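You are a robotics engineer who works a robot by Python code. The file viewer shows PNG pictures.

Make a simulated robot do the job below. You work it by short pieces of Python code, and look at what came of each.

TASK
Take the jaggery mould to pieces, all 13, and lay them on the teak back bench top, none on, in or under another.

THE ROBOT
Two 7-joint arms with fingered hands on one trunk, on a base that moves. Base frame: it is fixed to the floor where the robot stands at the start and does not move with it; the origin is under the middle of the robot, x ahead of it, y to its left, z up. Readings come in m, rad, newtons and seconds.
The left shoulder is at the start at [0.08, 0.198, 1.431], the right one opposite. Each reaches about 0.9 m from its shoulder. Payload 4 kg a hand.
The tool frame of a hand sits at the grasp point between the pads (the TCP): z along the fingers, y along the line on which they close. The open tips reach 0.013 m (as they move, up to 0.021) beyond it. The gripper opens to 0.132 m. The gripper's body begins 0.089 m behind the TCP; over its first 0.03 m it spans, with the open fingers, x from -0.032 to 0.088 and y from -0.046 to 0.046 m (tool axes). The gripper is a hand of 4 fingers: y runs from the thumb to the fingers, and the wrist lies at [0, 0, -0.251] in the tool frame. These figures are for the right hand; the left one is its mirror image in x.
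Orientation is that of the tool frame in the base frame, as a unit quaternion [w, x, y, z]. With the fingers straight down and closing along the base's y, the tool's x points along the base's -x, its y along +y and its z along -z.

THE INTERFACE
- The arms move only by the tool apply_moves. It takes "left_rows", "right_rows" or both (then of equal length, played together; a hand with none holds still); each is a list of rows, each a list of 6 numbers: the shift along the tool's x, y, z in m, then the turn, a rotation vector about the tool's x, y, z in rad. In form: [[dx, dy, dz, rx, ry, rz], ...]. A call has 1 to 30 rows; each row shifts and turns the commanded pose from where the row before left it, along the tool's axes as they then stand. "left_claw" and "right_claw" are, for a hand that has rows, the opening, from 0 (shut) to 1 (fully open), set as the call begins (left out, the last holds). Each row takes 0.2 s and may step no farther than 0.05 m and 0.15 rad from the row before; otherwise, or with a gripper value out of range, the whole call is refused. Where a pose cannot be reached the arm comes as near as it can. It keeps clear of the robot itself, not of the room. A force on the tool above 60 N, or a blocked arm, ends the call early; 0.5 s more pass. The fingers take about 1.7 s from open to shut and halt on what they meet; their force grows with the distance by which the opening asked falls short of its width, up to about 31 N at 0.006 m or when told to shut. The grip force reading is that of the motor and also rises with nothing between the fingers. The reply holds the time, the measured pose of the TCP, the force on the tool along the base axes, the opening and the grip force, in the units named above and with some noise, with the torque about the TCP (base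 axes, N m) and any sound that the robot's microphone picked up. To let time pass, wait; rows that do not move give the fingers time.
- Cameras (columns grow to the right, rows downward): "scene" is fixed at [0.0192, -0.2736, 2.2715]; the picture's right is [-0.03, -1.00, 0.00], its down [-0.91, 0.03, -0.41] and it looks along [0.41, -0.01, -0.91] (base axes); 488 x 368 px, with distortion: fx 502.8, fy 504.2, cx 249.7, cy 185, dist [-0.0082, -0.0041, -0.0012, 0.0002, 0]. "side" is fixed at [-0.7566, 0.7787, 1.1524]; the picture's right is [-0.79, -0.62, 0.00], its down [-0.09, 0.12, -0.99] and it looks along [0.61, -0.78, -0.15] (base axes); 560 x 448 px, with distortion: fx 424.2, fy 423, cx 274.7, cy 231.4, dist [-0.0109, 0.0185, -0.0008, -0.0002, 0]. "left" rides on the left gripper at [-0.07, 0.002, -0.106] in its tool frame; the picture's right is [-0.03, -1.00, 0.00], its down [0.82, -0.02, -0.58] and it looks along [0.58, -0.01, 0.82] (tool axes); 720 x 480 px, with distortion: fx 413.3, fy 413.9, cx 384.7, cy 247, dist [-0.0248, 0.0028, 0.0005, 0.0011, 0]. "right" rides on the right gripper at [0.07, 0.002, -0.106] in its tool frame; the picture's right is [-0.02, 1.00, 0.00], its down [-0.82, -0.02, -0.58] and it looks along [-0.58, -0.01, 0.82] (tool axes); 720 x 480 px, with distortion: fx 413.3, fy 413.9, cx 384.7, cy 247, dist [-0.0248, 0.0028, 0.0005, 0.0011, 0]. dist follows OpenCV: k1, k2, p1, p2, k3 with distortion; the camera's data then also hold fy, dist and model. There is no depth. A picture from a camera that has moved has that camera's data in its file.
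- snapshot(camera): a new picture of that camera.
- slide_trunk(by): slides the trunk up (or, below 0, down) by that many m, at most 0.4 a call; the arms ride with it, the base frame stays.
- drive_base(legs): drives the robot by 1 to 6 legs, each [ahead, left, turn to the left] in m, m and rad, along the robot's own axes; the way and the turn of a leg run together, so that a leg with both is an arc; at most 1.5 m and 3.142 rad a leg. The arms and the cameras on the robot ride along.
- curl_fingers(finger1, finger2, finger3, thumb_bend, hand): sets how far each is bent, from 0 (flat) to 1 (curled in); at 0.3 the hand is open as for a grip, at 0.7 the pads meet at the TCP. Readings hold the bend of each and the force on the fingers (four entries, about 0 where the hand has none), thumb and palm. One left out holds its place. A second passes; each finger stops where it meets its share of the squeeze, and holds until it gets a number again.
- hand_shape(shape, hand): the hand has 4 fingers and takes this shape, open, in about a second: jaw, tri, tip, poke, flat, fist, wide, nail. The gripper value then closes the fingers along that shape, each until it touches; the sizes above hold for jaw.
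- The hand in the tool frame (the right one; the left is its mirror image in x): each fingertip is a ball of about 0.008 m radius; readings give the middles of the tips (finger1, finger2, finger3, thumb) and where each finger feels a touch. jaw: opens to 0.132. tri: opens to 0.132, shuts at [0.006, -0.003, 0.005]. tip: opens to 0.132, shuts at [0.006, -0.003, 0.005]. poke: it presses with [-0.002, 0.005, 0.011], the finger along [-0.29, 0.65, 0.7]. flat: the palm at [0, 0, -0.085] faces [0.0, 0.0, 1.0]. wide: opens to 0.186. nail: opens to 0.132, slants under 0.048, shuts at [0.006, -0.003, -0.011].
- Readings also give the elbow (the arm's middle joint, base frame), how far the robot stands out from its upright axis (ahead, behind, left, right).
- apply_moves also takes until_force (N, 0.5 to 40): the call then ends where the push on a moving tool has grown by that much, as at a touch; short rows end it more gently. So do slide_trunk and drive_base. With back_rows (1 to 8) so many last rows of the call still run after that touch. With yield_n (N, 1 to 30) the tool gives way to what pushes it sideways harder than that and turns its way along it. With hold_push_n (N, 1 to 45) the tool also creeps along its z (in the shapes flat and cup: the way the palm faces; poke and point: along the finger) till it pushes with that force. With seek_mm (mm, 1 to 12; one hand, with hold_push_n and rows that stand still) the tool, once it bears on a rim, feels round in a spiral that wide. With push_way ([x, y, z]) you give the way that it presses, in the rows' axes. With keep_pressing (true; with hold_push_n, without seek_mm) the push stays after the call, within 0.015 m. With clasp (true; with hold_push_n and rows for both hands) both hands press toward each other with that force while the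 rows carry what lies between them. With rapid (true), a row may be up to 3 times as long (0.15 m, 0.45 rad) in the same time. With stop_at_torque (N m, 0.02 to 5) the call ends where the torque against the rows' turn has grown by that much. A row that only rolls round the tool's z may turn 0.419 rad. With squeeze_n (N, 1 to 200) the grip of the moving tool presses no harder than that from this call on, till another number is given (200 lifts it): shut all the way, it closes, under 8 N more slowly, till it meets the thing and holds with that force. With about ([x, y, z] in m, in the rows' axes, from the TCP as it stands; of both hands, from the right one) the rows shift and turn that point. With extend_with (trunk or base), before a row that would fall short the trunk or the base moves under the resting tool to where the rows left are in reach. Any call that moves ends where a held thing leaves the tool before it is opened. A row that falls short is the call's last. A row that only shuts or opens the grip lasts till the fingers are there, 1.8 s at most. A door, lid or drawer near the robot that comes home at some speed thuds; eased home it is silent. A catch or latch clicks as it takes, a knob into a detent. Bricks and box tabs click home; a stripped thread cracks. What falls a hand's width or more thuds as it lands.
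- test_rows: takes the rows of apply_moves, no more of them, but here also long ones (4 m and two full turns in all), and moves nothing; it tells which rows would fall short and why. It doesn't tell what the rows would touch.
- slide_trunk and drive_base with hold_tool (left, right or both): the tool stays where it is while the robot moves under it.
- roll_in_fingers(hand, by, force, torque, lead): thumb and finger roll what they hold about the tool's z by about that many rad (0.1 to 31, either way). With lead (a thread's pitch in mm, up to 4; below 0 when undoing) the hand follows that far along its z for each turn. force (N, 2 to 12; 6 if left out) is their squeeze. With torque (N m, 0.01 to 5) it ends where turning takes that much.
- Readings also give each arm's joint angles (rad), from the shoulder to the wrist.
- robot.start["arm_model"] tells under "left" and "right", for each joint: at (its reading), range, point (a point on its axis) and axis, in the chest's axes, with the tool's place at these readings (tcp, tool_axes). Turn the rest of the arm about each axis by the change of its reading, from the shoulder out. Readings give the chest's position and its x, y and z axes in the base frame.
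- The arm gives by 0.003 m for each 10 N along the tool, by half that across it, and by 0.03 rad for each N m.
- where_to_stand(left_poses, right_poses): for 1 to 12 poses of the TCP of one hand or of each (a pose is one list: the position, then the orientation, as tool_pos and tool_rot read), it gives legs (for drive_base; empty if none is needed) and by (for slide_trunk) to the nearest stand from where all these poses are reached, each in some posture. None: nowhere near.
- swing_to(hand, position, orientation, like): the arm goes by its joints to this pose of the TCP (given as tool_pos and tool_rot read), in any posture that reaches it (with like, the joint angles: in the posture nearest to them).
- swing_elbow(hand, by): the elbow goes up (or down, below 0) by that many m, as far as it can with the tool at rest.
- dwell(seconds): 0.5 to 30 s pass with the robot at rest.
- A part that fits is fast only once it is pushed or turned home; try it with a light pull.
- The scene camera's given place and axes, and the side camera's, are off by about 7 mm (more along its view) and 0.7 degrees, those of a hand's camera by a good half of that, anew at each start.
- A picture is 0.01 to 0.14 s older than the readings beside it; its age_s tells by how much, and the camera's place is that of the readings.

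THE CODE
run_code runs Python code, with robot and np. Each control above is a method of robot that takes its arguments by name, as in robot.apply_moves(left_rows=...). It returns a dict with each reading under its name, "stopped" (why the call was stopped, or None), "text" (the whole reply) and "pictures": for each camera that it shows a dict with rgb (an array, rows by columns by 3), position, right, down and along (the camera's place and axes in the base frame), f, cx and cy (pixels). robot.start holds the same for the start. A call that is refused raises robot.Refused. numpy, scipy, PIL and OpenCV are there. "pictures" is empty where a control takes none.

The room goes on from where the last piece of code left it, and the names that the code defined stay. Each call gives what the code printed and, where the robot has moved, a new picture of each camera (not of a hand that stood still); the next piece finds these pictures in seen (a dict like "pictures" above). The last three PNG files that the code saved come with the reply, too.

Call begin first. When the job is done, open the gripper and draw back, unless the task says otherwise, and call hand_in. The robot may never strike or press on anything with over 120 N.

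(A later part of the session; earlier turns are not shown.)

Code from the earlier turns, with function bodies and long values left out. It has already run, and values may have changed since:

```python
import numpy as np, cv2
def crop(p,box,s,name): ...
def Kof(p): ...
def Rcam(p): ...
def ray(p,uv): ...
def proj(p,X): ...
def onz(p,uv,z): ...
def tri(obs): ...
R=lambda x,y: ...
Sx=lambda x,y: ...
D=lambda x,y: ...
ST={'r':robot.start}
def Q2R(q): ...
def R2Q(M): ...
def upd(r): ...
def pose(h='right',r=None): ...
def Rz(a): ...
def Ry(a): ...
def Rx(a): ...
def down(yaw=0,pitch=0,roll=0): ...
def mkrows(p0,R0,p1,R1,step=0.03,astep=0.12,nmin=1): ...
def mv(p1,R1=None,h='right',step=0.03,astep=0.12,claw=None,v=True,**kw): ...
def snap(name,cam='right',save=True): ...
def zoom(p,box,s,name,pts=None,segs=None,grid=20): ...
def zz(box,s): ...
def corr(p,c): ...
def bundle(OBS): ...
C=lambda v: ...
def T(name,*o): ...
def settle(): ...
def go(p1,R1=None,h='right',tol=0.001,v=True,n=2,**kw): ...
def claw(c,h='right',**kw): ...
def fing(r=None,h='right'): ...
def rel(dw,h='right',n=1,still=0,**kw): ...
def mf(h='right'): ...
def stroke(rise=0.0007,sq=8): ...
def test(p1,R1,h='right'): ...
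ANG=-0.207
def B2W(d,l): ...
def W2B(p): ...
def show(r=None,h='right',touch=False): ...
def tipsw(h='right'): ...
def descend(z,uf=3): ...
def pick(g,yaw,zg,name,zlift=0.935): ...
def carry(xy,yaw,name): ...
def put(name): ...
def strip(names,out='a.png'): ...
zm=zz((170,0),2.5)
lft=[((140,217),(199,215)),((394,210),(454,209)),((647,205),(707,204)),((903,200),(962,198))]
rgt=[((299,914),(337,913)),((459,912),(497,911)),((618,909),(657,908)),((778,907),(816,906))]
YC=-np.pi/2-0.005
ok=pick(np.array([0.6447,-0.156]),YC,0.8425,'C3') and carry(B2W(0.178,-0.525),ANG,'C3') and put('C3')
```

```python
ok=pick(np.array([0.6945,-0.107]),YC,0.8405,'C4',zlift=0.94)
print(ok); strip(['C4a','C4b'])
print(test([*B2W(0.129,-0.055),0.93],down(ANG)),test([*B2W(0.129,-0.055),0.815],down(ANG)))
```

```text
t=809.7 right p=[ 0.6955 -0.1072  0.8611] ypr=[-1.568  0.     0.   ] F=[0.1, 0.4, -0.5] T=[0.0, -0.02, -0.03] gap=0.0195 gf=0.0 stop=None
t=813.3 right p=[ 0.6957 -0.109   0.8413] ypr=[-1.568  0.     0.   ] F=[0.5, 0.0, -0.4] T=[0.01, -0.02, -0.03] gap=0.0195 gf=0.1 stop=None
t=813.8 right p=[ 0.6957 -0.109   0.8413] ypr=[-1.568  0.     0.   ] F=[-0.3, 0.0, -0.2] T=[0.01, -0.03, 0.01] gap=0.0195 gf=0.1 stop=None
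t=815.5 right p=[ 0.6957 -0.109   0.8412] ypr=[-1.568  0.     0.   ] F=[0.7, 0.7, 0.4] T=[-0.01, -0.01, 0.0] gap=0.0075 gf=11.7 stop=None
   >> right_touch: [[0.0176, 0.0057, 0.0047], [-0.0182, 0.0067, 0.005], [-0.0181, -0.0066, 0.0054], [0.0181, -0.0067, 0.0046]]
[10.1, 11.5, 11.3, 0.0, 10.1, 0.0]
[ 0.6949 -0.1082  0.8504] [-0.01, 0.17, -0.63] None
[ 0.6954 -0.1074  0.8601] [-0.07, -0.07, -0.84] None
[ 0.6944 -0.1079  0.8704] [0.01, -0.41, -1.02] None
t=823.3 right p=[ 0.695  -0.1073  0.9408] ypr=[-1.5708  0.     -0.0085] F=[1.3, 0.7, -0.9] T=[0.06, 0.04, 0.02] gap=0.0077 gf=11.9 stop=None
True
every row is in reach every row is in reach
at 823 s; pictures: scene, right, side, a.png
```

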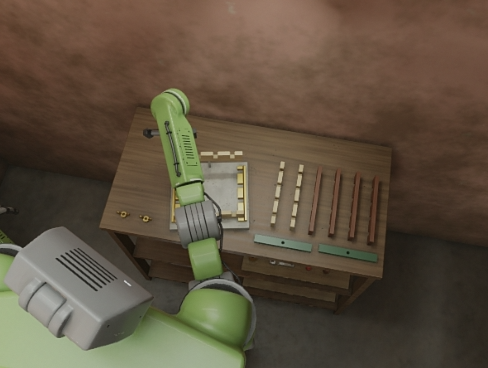

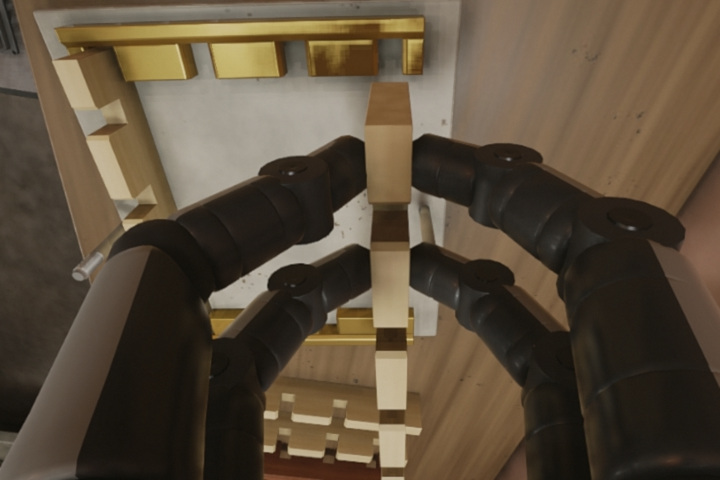

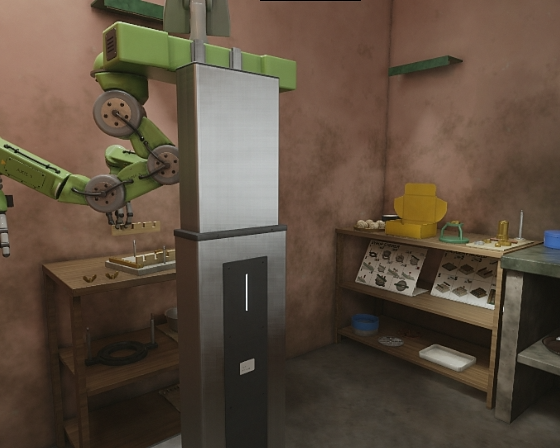

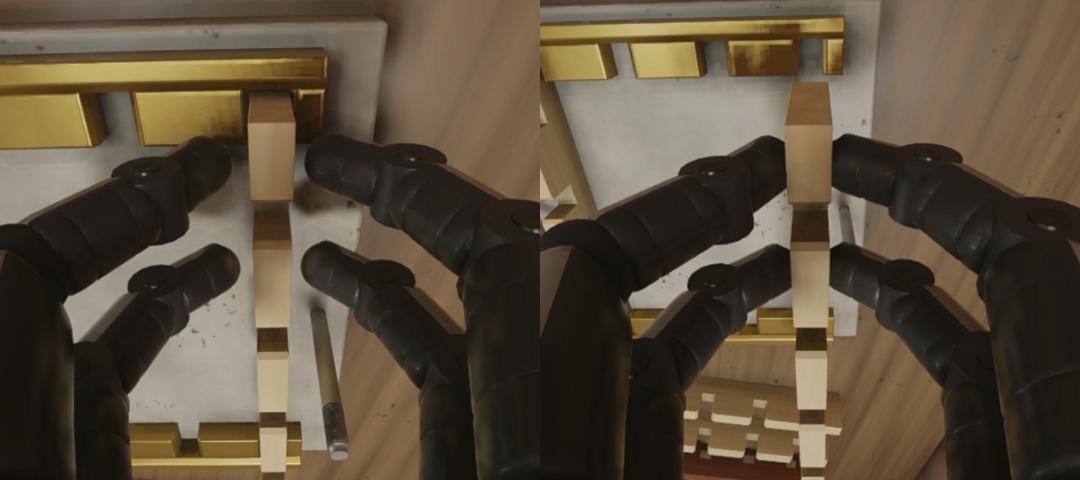

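```python
ok=carry(B2W(0.129,-0.055),ANG,'C4') and put('C4')
print(ok); strip(['C4c','C4d','C4e'])
```

```text
t=827.5 right p=[0.6437 0.0825 0.9284] ypr=[-0.2083 -0.0077  0.0028] F=[-0.5, 0.0, -1.6] T=[0.03, 0.04, -0.01] gap=0.0071 gf=11.5 stop=None
t=834.6 right p=[0.642  0.0804 0.8393] ypr=[-0.2083 -0.0002 -0.002 ] F=[0.0, 0.8, -0.5] T=[-0.04, 0.0, 0.02] gap=0.0077 gf=12.3 stop=None
t=839.9 right p=[0.6424 0.0817 0.8184] ypr=[-0.2105 -0.0042 -0.0016] F=[-0.1, -0.9, 0.7] T=[-0.05, -0.14, -0.01] gap=0.0076 gf=12.2 stop=stopped in row 24 (right hand): the force on the tool changed by as much as was asked; the commanded pose now lies on the row's line, as far along as the tool got
[-0.14 -0.11  0.08]
t=843.3 right p=[0.6423 0.0816 0.8183] ypr=[-0.2083 -0.0022 -0.0018] F=[0.1, 0.0, 0.2] T=[-0.02, 0.0, 0.0] gap=0.025 gf=0.1 stop=None
t=846.7 right p=[0.6417 0.0807 0.9222] ypr=[-0.2083 -0.0022 -0.0018] F=[-0.1, -1.5, -0.1] T=[0.0, -0.01, -0.04] gap=0.0251 gf=0.0 stop=None
True
at 847 s; pictures: scene, right, side, a.png
```

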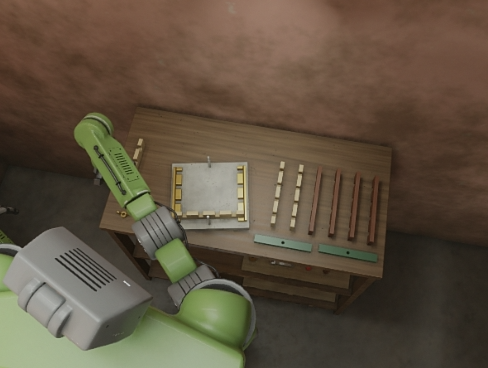

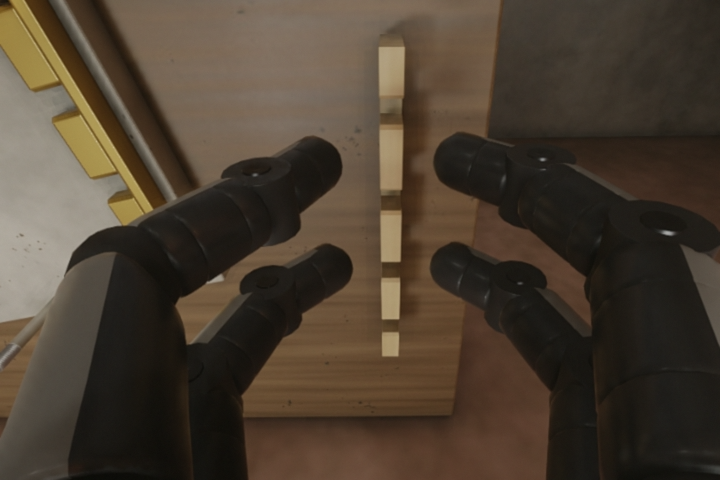

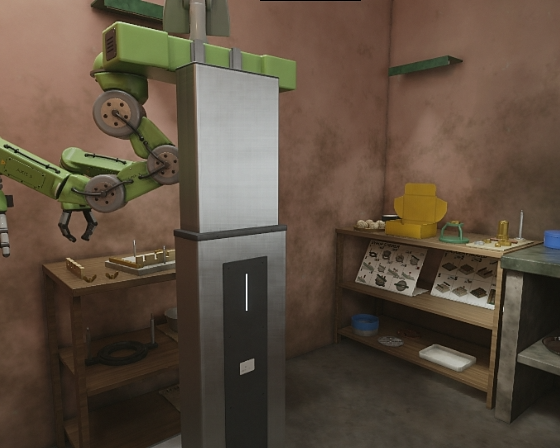

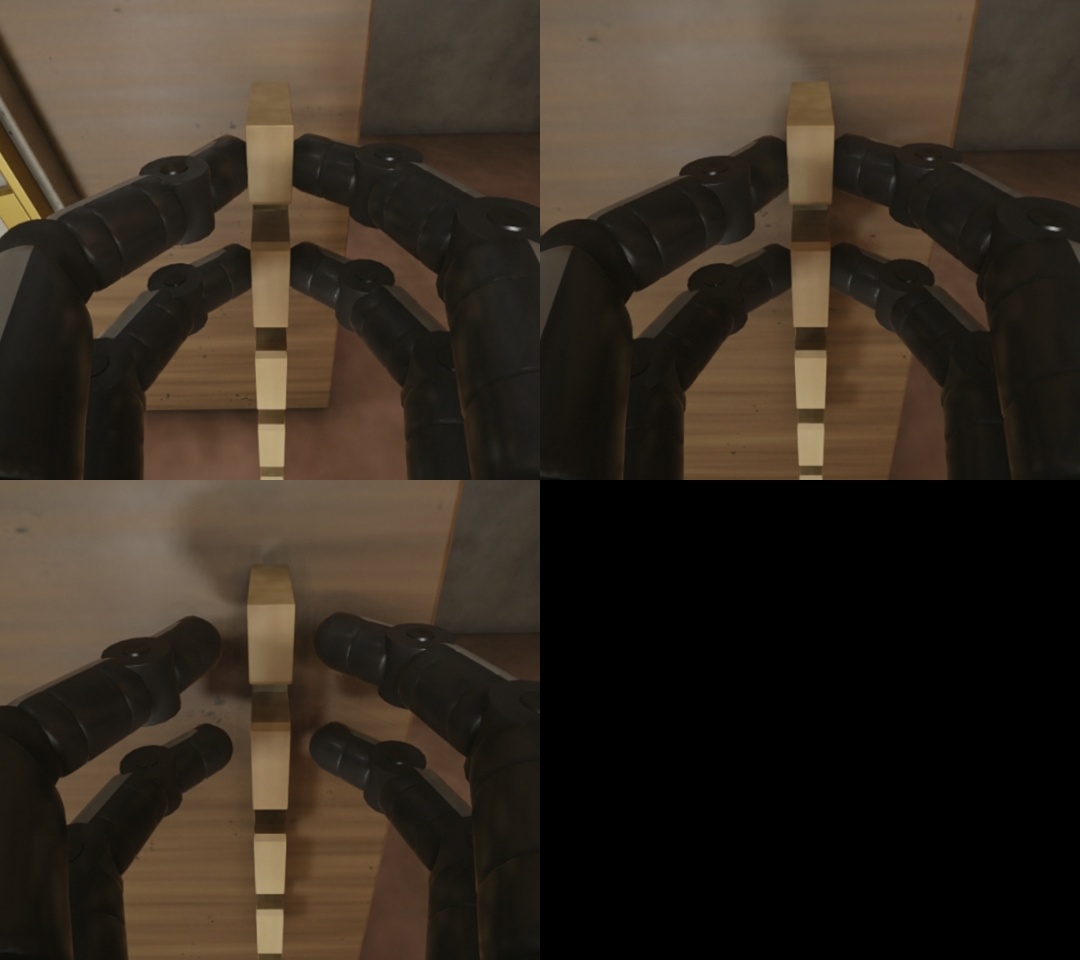

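```python
ok=pick(np.array([0.546,-0.1065]),YC,0.8415,'C1',zlift=0.935) and carry(B2W(0.129,-0.116),ANG,'C1') and put('C1')
print(ok); strip(['C1a','C1b','C1d','C1e'])
```

```text
t=852.3 right p=[ 0.5456 -0.1061  0.8619] ypr=[-1.5722 -0.0014 -0.0042] F=[-0.3, -0.5, 0.3] T=[0.01, 0.0, -0.04] gap=0.0201 gf=0.1 stop=None
t=855.8 right p=[ 0.5474 -0.1072  0.8412] ypr=[-1.5722 -0.0014 -0.0042] F=[-0.2, -0.2, 0.2] T=[0.04, -0.04, 0.0] gap=0.0201 gf=0.1 stop=None
t=856.3 right p=[ 0.5474 -0.107   0.8413] ypr=[-1.5722 -0.0014 -0.0042] F=[-1.1, 0.4, 0.7] T=[-0.02, 0.02, 0.0] gap=0.0201 gf=0.0 stop=None
t=858.2 right p=[ 0.5474 -0.1071  0.8411] ypr=[-1.5722 -0.0014 -0.0042] F=[-0.3, 0.4, -0.6] T=[0.04, 0.01, -0.07] gap=0.0098 gf=11.9 stop=None
   >> right_touch: [[0.0176, 0.005, 0.005], [-0.0179, 0.005, 0.0056], [-0.0183, -0.0071, 0.0055], [0.0186, -0.0072, 0.0038]]
[11.3, 10.1, 10.9, 0.0, 10.1, 0.0]
[ 0.5471 -0.106   0.8526] [0.12, -0.01, -0.72] None
[ 0.5463 -0.106   0.8604] [-0.12, -0.1, -0.74] None
[ 0.5456 -0.1069  0.8708] [-0.13, 0.03, -0.18] None
t=865.9 right p=[ 0.5466 -0.1058  0.9353] ypr=[-1.5736  0.0014 -0.0014] F=[0.1, -0.9, -0.5] T=[0.0, -0.04, 0.01] gap=0.0094 gf=12.1 stop=None
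t=869.9 right p=[0.6278 0.0212 0.9296] ypr=[-0.2063 -0.0026 -0.0058] F=[0.3, -0.7, -0.9] T=[0.0, 0.05, 0.03] gap=0.0094 gf=12.0 stop=None
t=876.9 right p=[0.6288 0.0224 0.8396] ypr=[-0.2063  0.0044  0.0036] F=[0.7, -0.1, 0.8] T=[0.04, 0.02, 0.02] gap=0.0095 gf=12.0 stop=None
t=882.3 right p=[0.6292 0.0224 0.8182] ypr=[-0.2063 -0.0038  0.0024] F=[0.0, 0.1, -0.4] T=[0.0, -0.02, 0.03] gap=0.0094 gf=12.2 stop=stopped in row 24 (right hand): the force on the tool changed by as much as was asked; the commanded pose now lies on the row's line, as far along as the tool got
[0.12 0.33 0.1 ]
t=885.6 right p=[0.6293 0.0224 0.8182] ypr=[-0.2063 -0.0018  0.0022] F=[0.0, -0.4, -0.3] T=[-0.01, 0.02, 0.02] gap=0.0254 gf=0.1 stop=None
t=889.0 right p=[0.6285 0.0226 0.9223] ypr=[-0.2063 -0.0018  0.0022] F=[0.1, -0.2, -0.5] T=[0.01, -0.03, 0.02] gap=0.0254 gf=0.0 stop=None
True
at 889 s; pictures: scene, right, side, a.png
```

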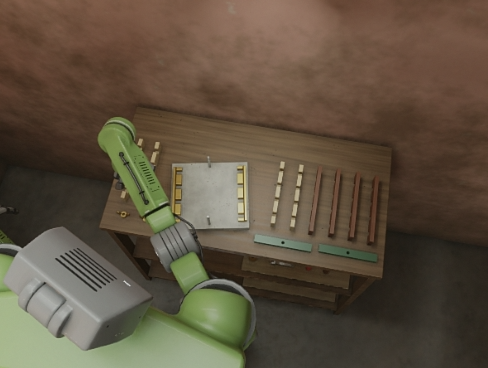

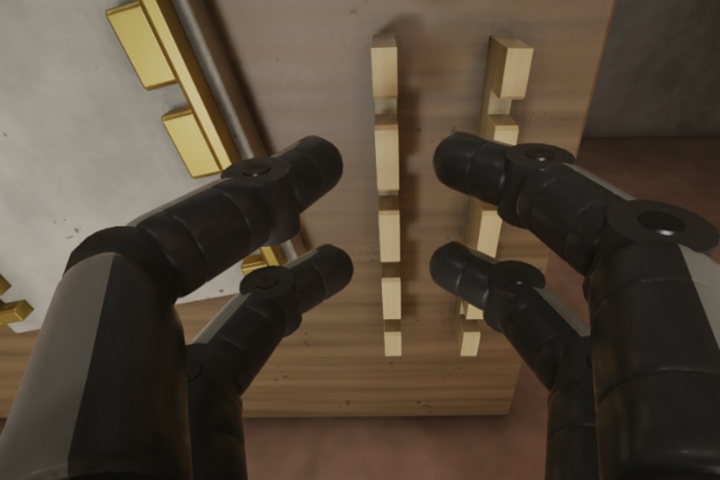

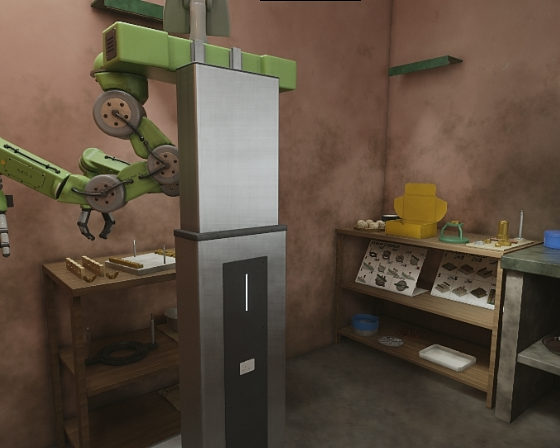

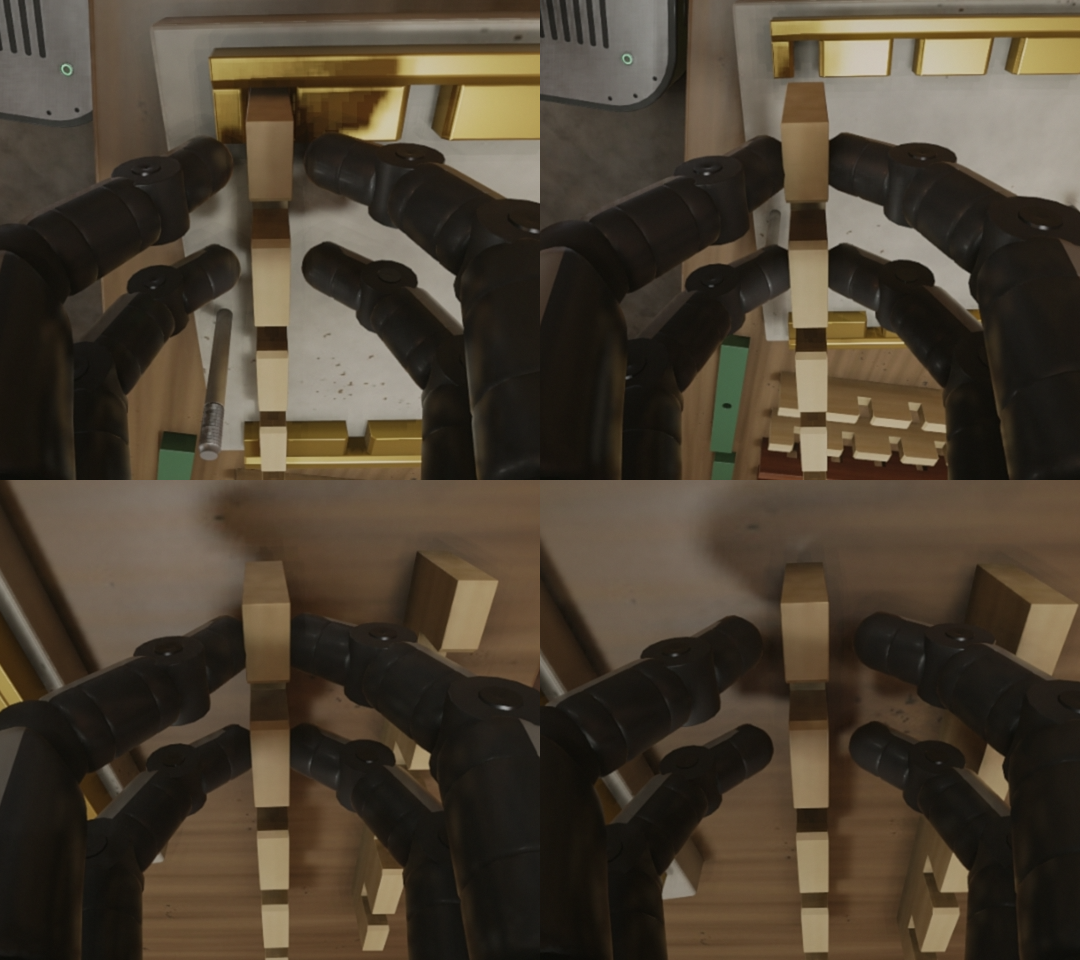

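```python
claw(1.0,squeeze_n=200)
print(ST['r']['trunk travel left (down, up)'])
r=upd(robot.slide_trunk(by=0.12)); show()
print(test([0.50,-0.16,1.06],down(ANG)))
mv([0.50,-0.16,1.06],down(ANG)); settle(); snap('e1')
mv([0.45,-0.50,1.06],down(ANG)); settle(); snap('e2')
r=upd(robot.drive_base(legs=[[-0.15,0,0]])); show(); show(h='left'); print(r['robot x, y, heading'])
upd(robot.dwell(seconds=3))
snap('e3','scene',save=False); zoom('e3',(90,95,400,290),3.7,'a.png',grid=0)
```

```text
[-0.694, 0.146]
t=892.5 right p=[0.629  0.0217 1.0413] ypr=[-0.2063 -0.0018  0.0022] F=[-0.3, 1.0, 0.7] T=[-0.03, 0.02, -0.03] gap=0.1312 gf=0.1 stop=None
every row is in reach
t=894.7 right p=[ 0.4988 -0.1581  1.0618] ypr=[-0.2145 -0.0022 -0.0018] F=[0.1, 0.9, -0.1] T=[0.03, 0.03, -0.01] gap=0.1315 gf=0.1 stop=None
t=898.1 right p=[ 0.4523 -0.5042  1.0605] ypr=[-0.2043  0.0028  0.0078] F=[1.2, -0.2, -0.3] T=[-0.01, 0.02, -0.03] gap=0.1315 gf=0.0 stop=None
t=900.2 right p=[ 0.3056 -0.4742  1.0595] ypr=[-0.2063  0.006  -0.0006] F=[0.2, -0.3, 0.9] T=[0.01, 0.06, 0.01] gap=0.1315 gf=0.1 stop=None
t=900.2 left p=[0.3146 0.4167 1.0699] ypr=[1.2998 0.0032 0.0024] F=[0.6, 0.4, 0.6] T=[0.03, 0.02, 0.03] gap=0.1317 gf=0.2 stop=None
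[-0.0398, 0.0066, -0.199]
at 903 s; pictures: scene, right, left, side, e1.png, e2.png, a.png
```

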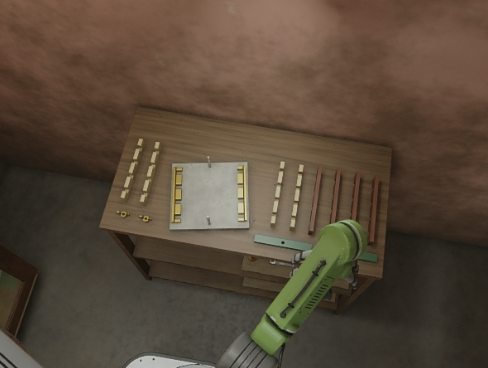

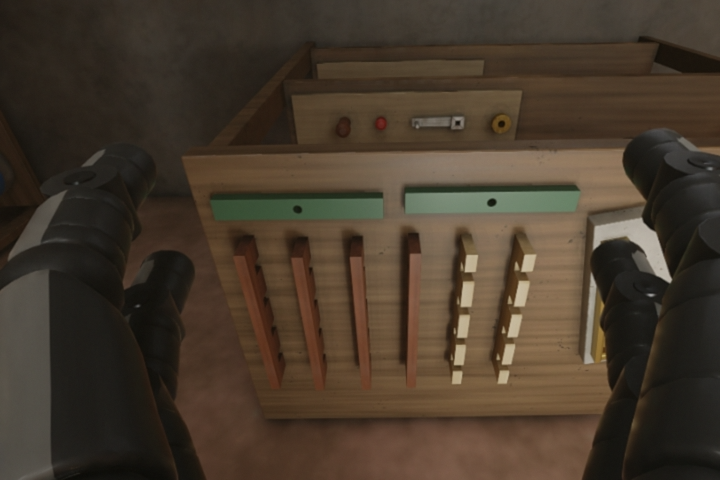

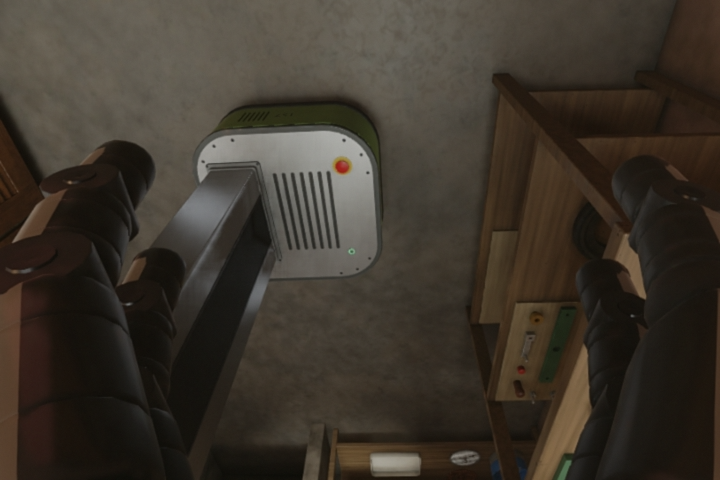

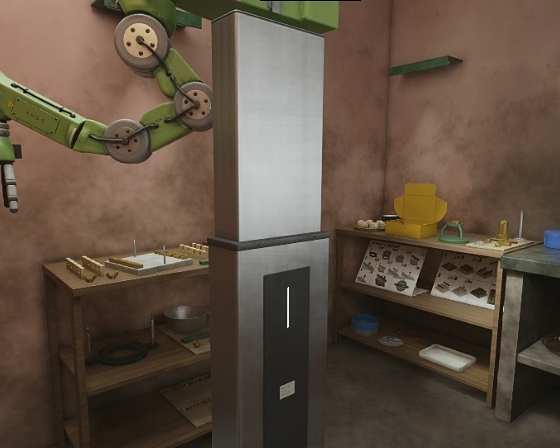

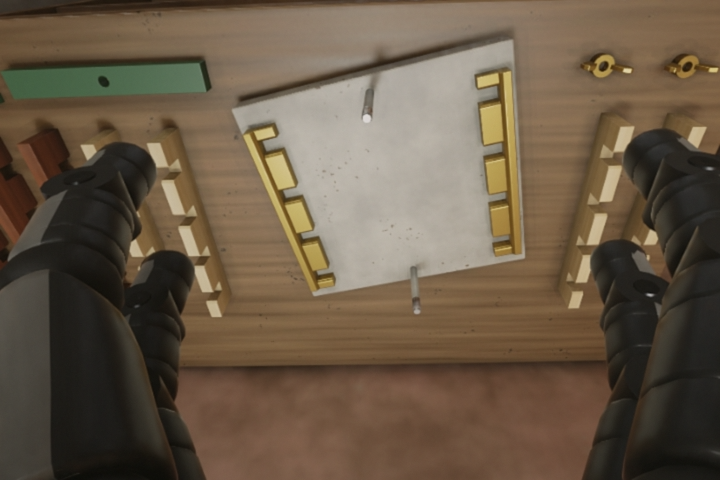

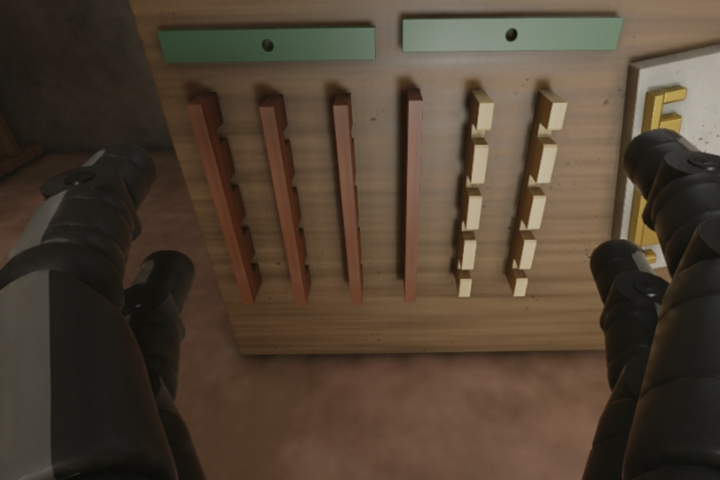

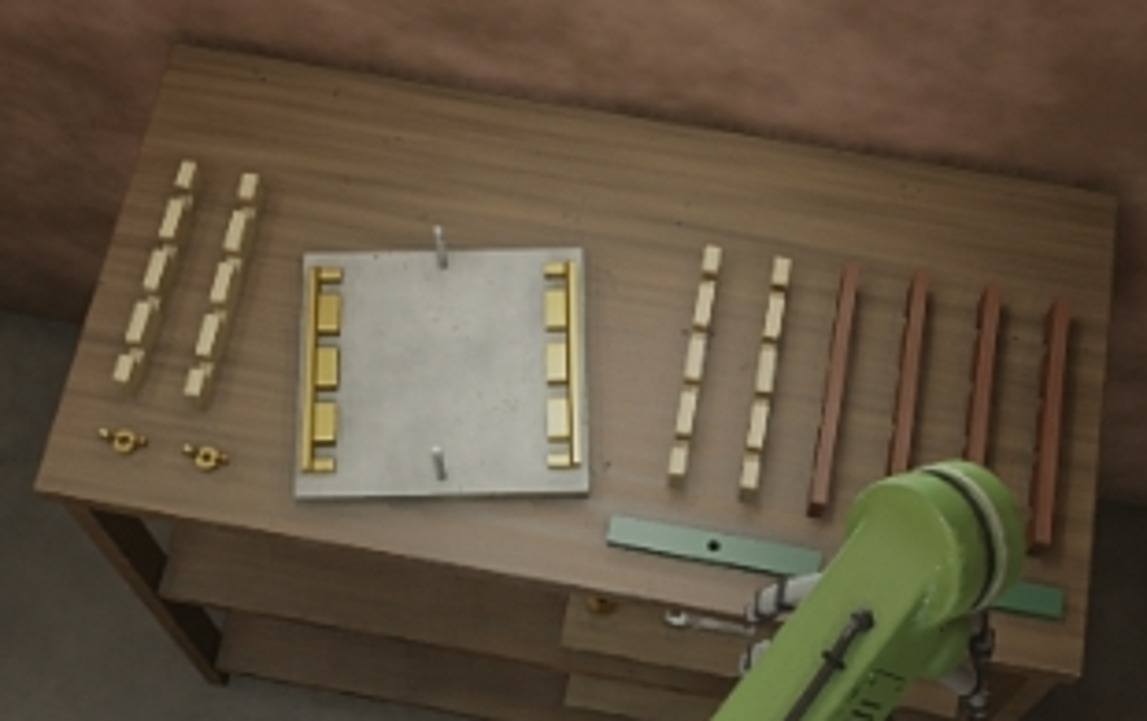

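Request:
hand_in()

```text
Handed in.
```

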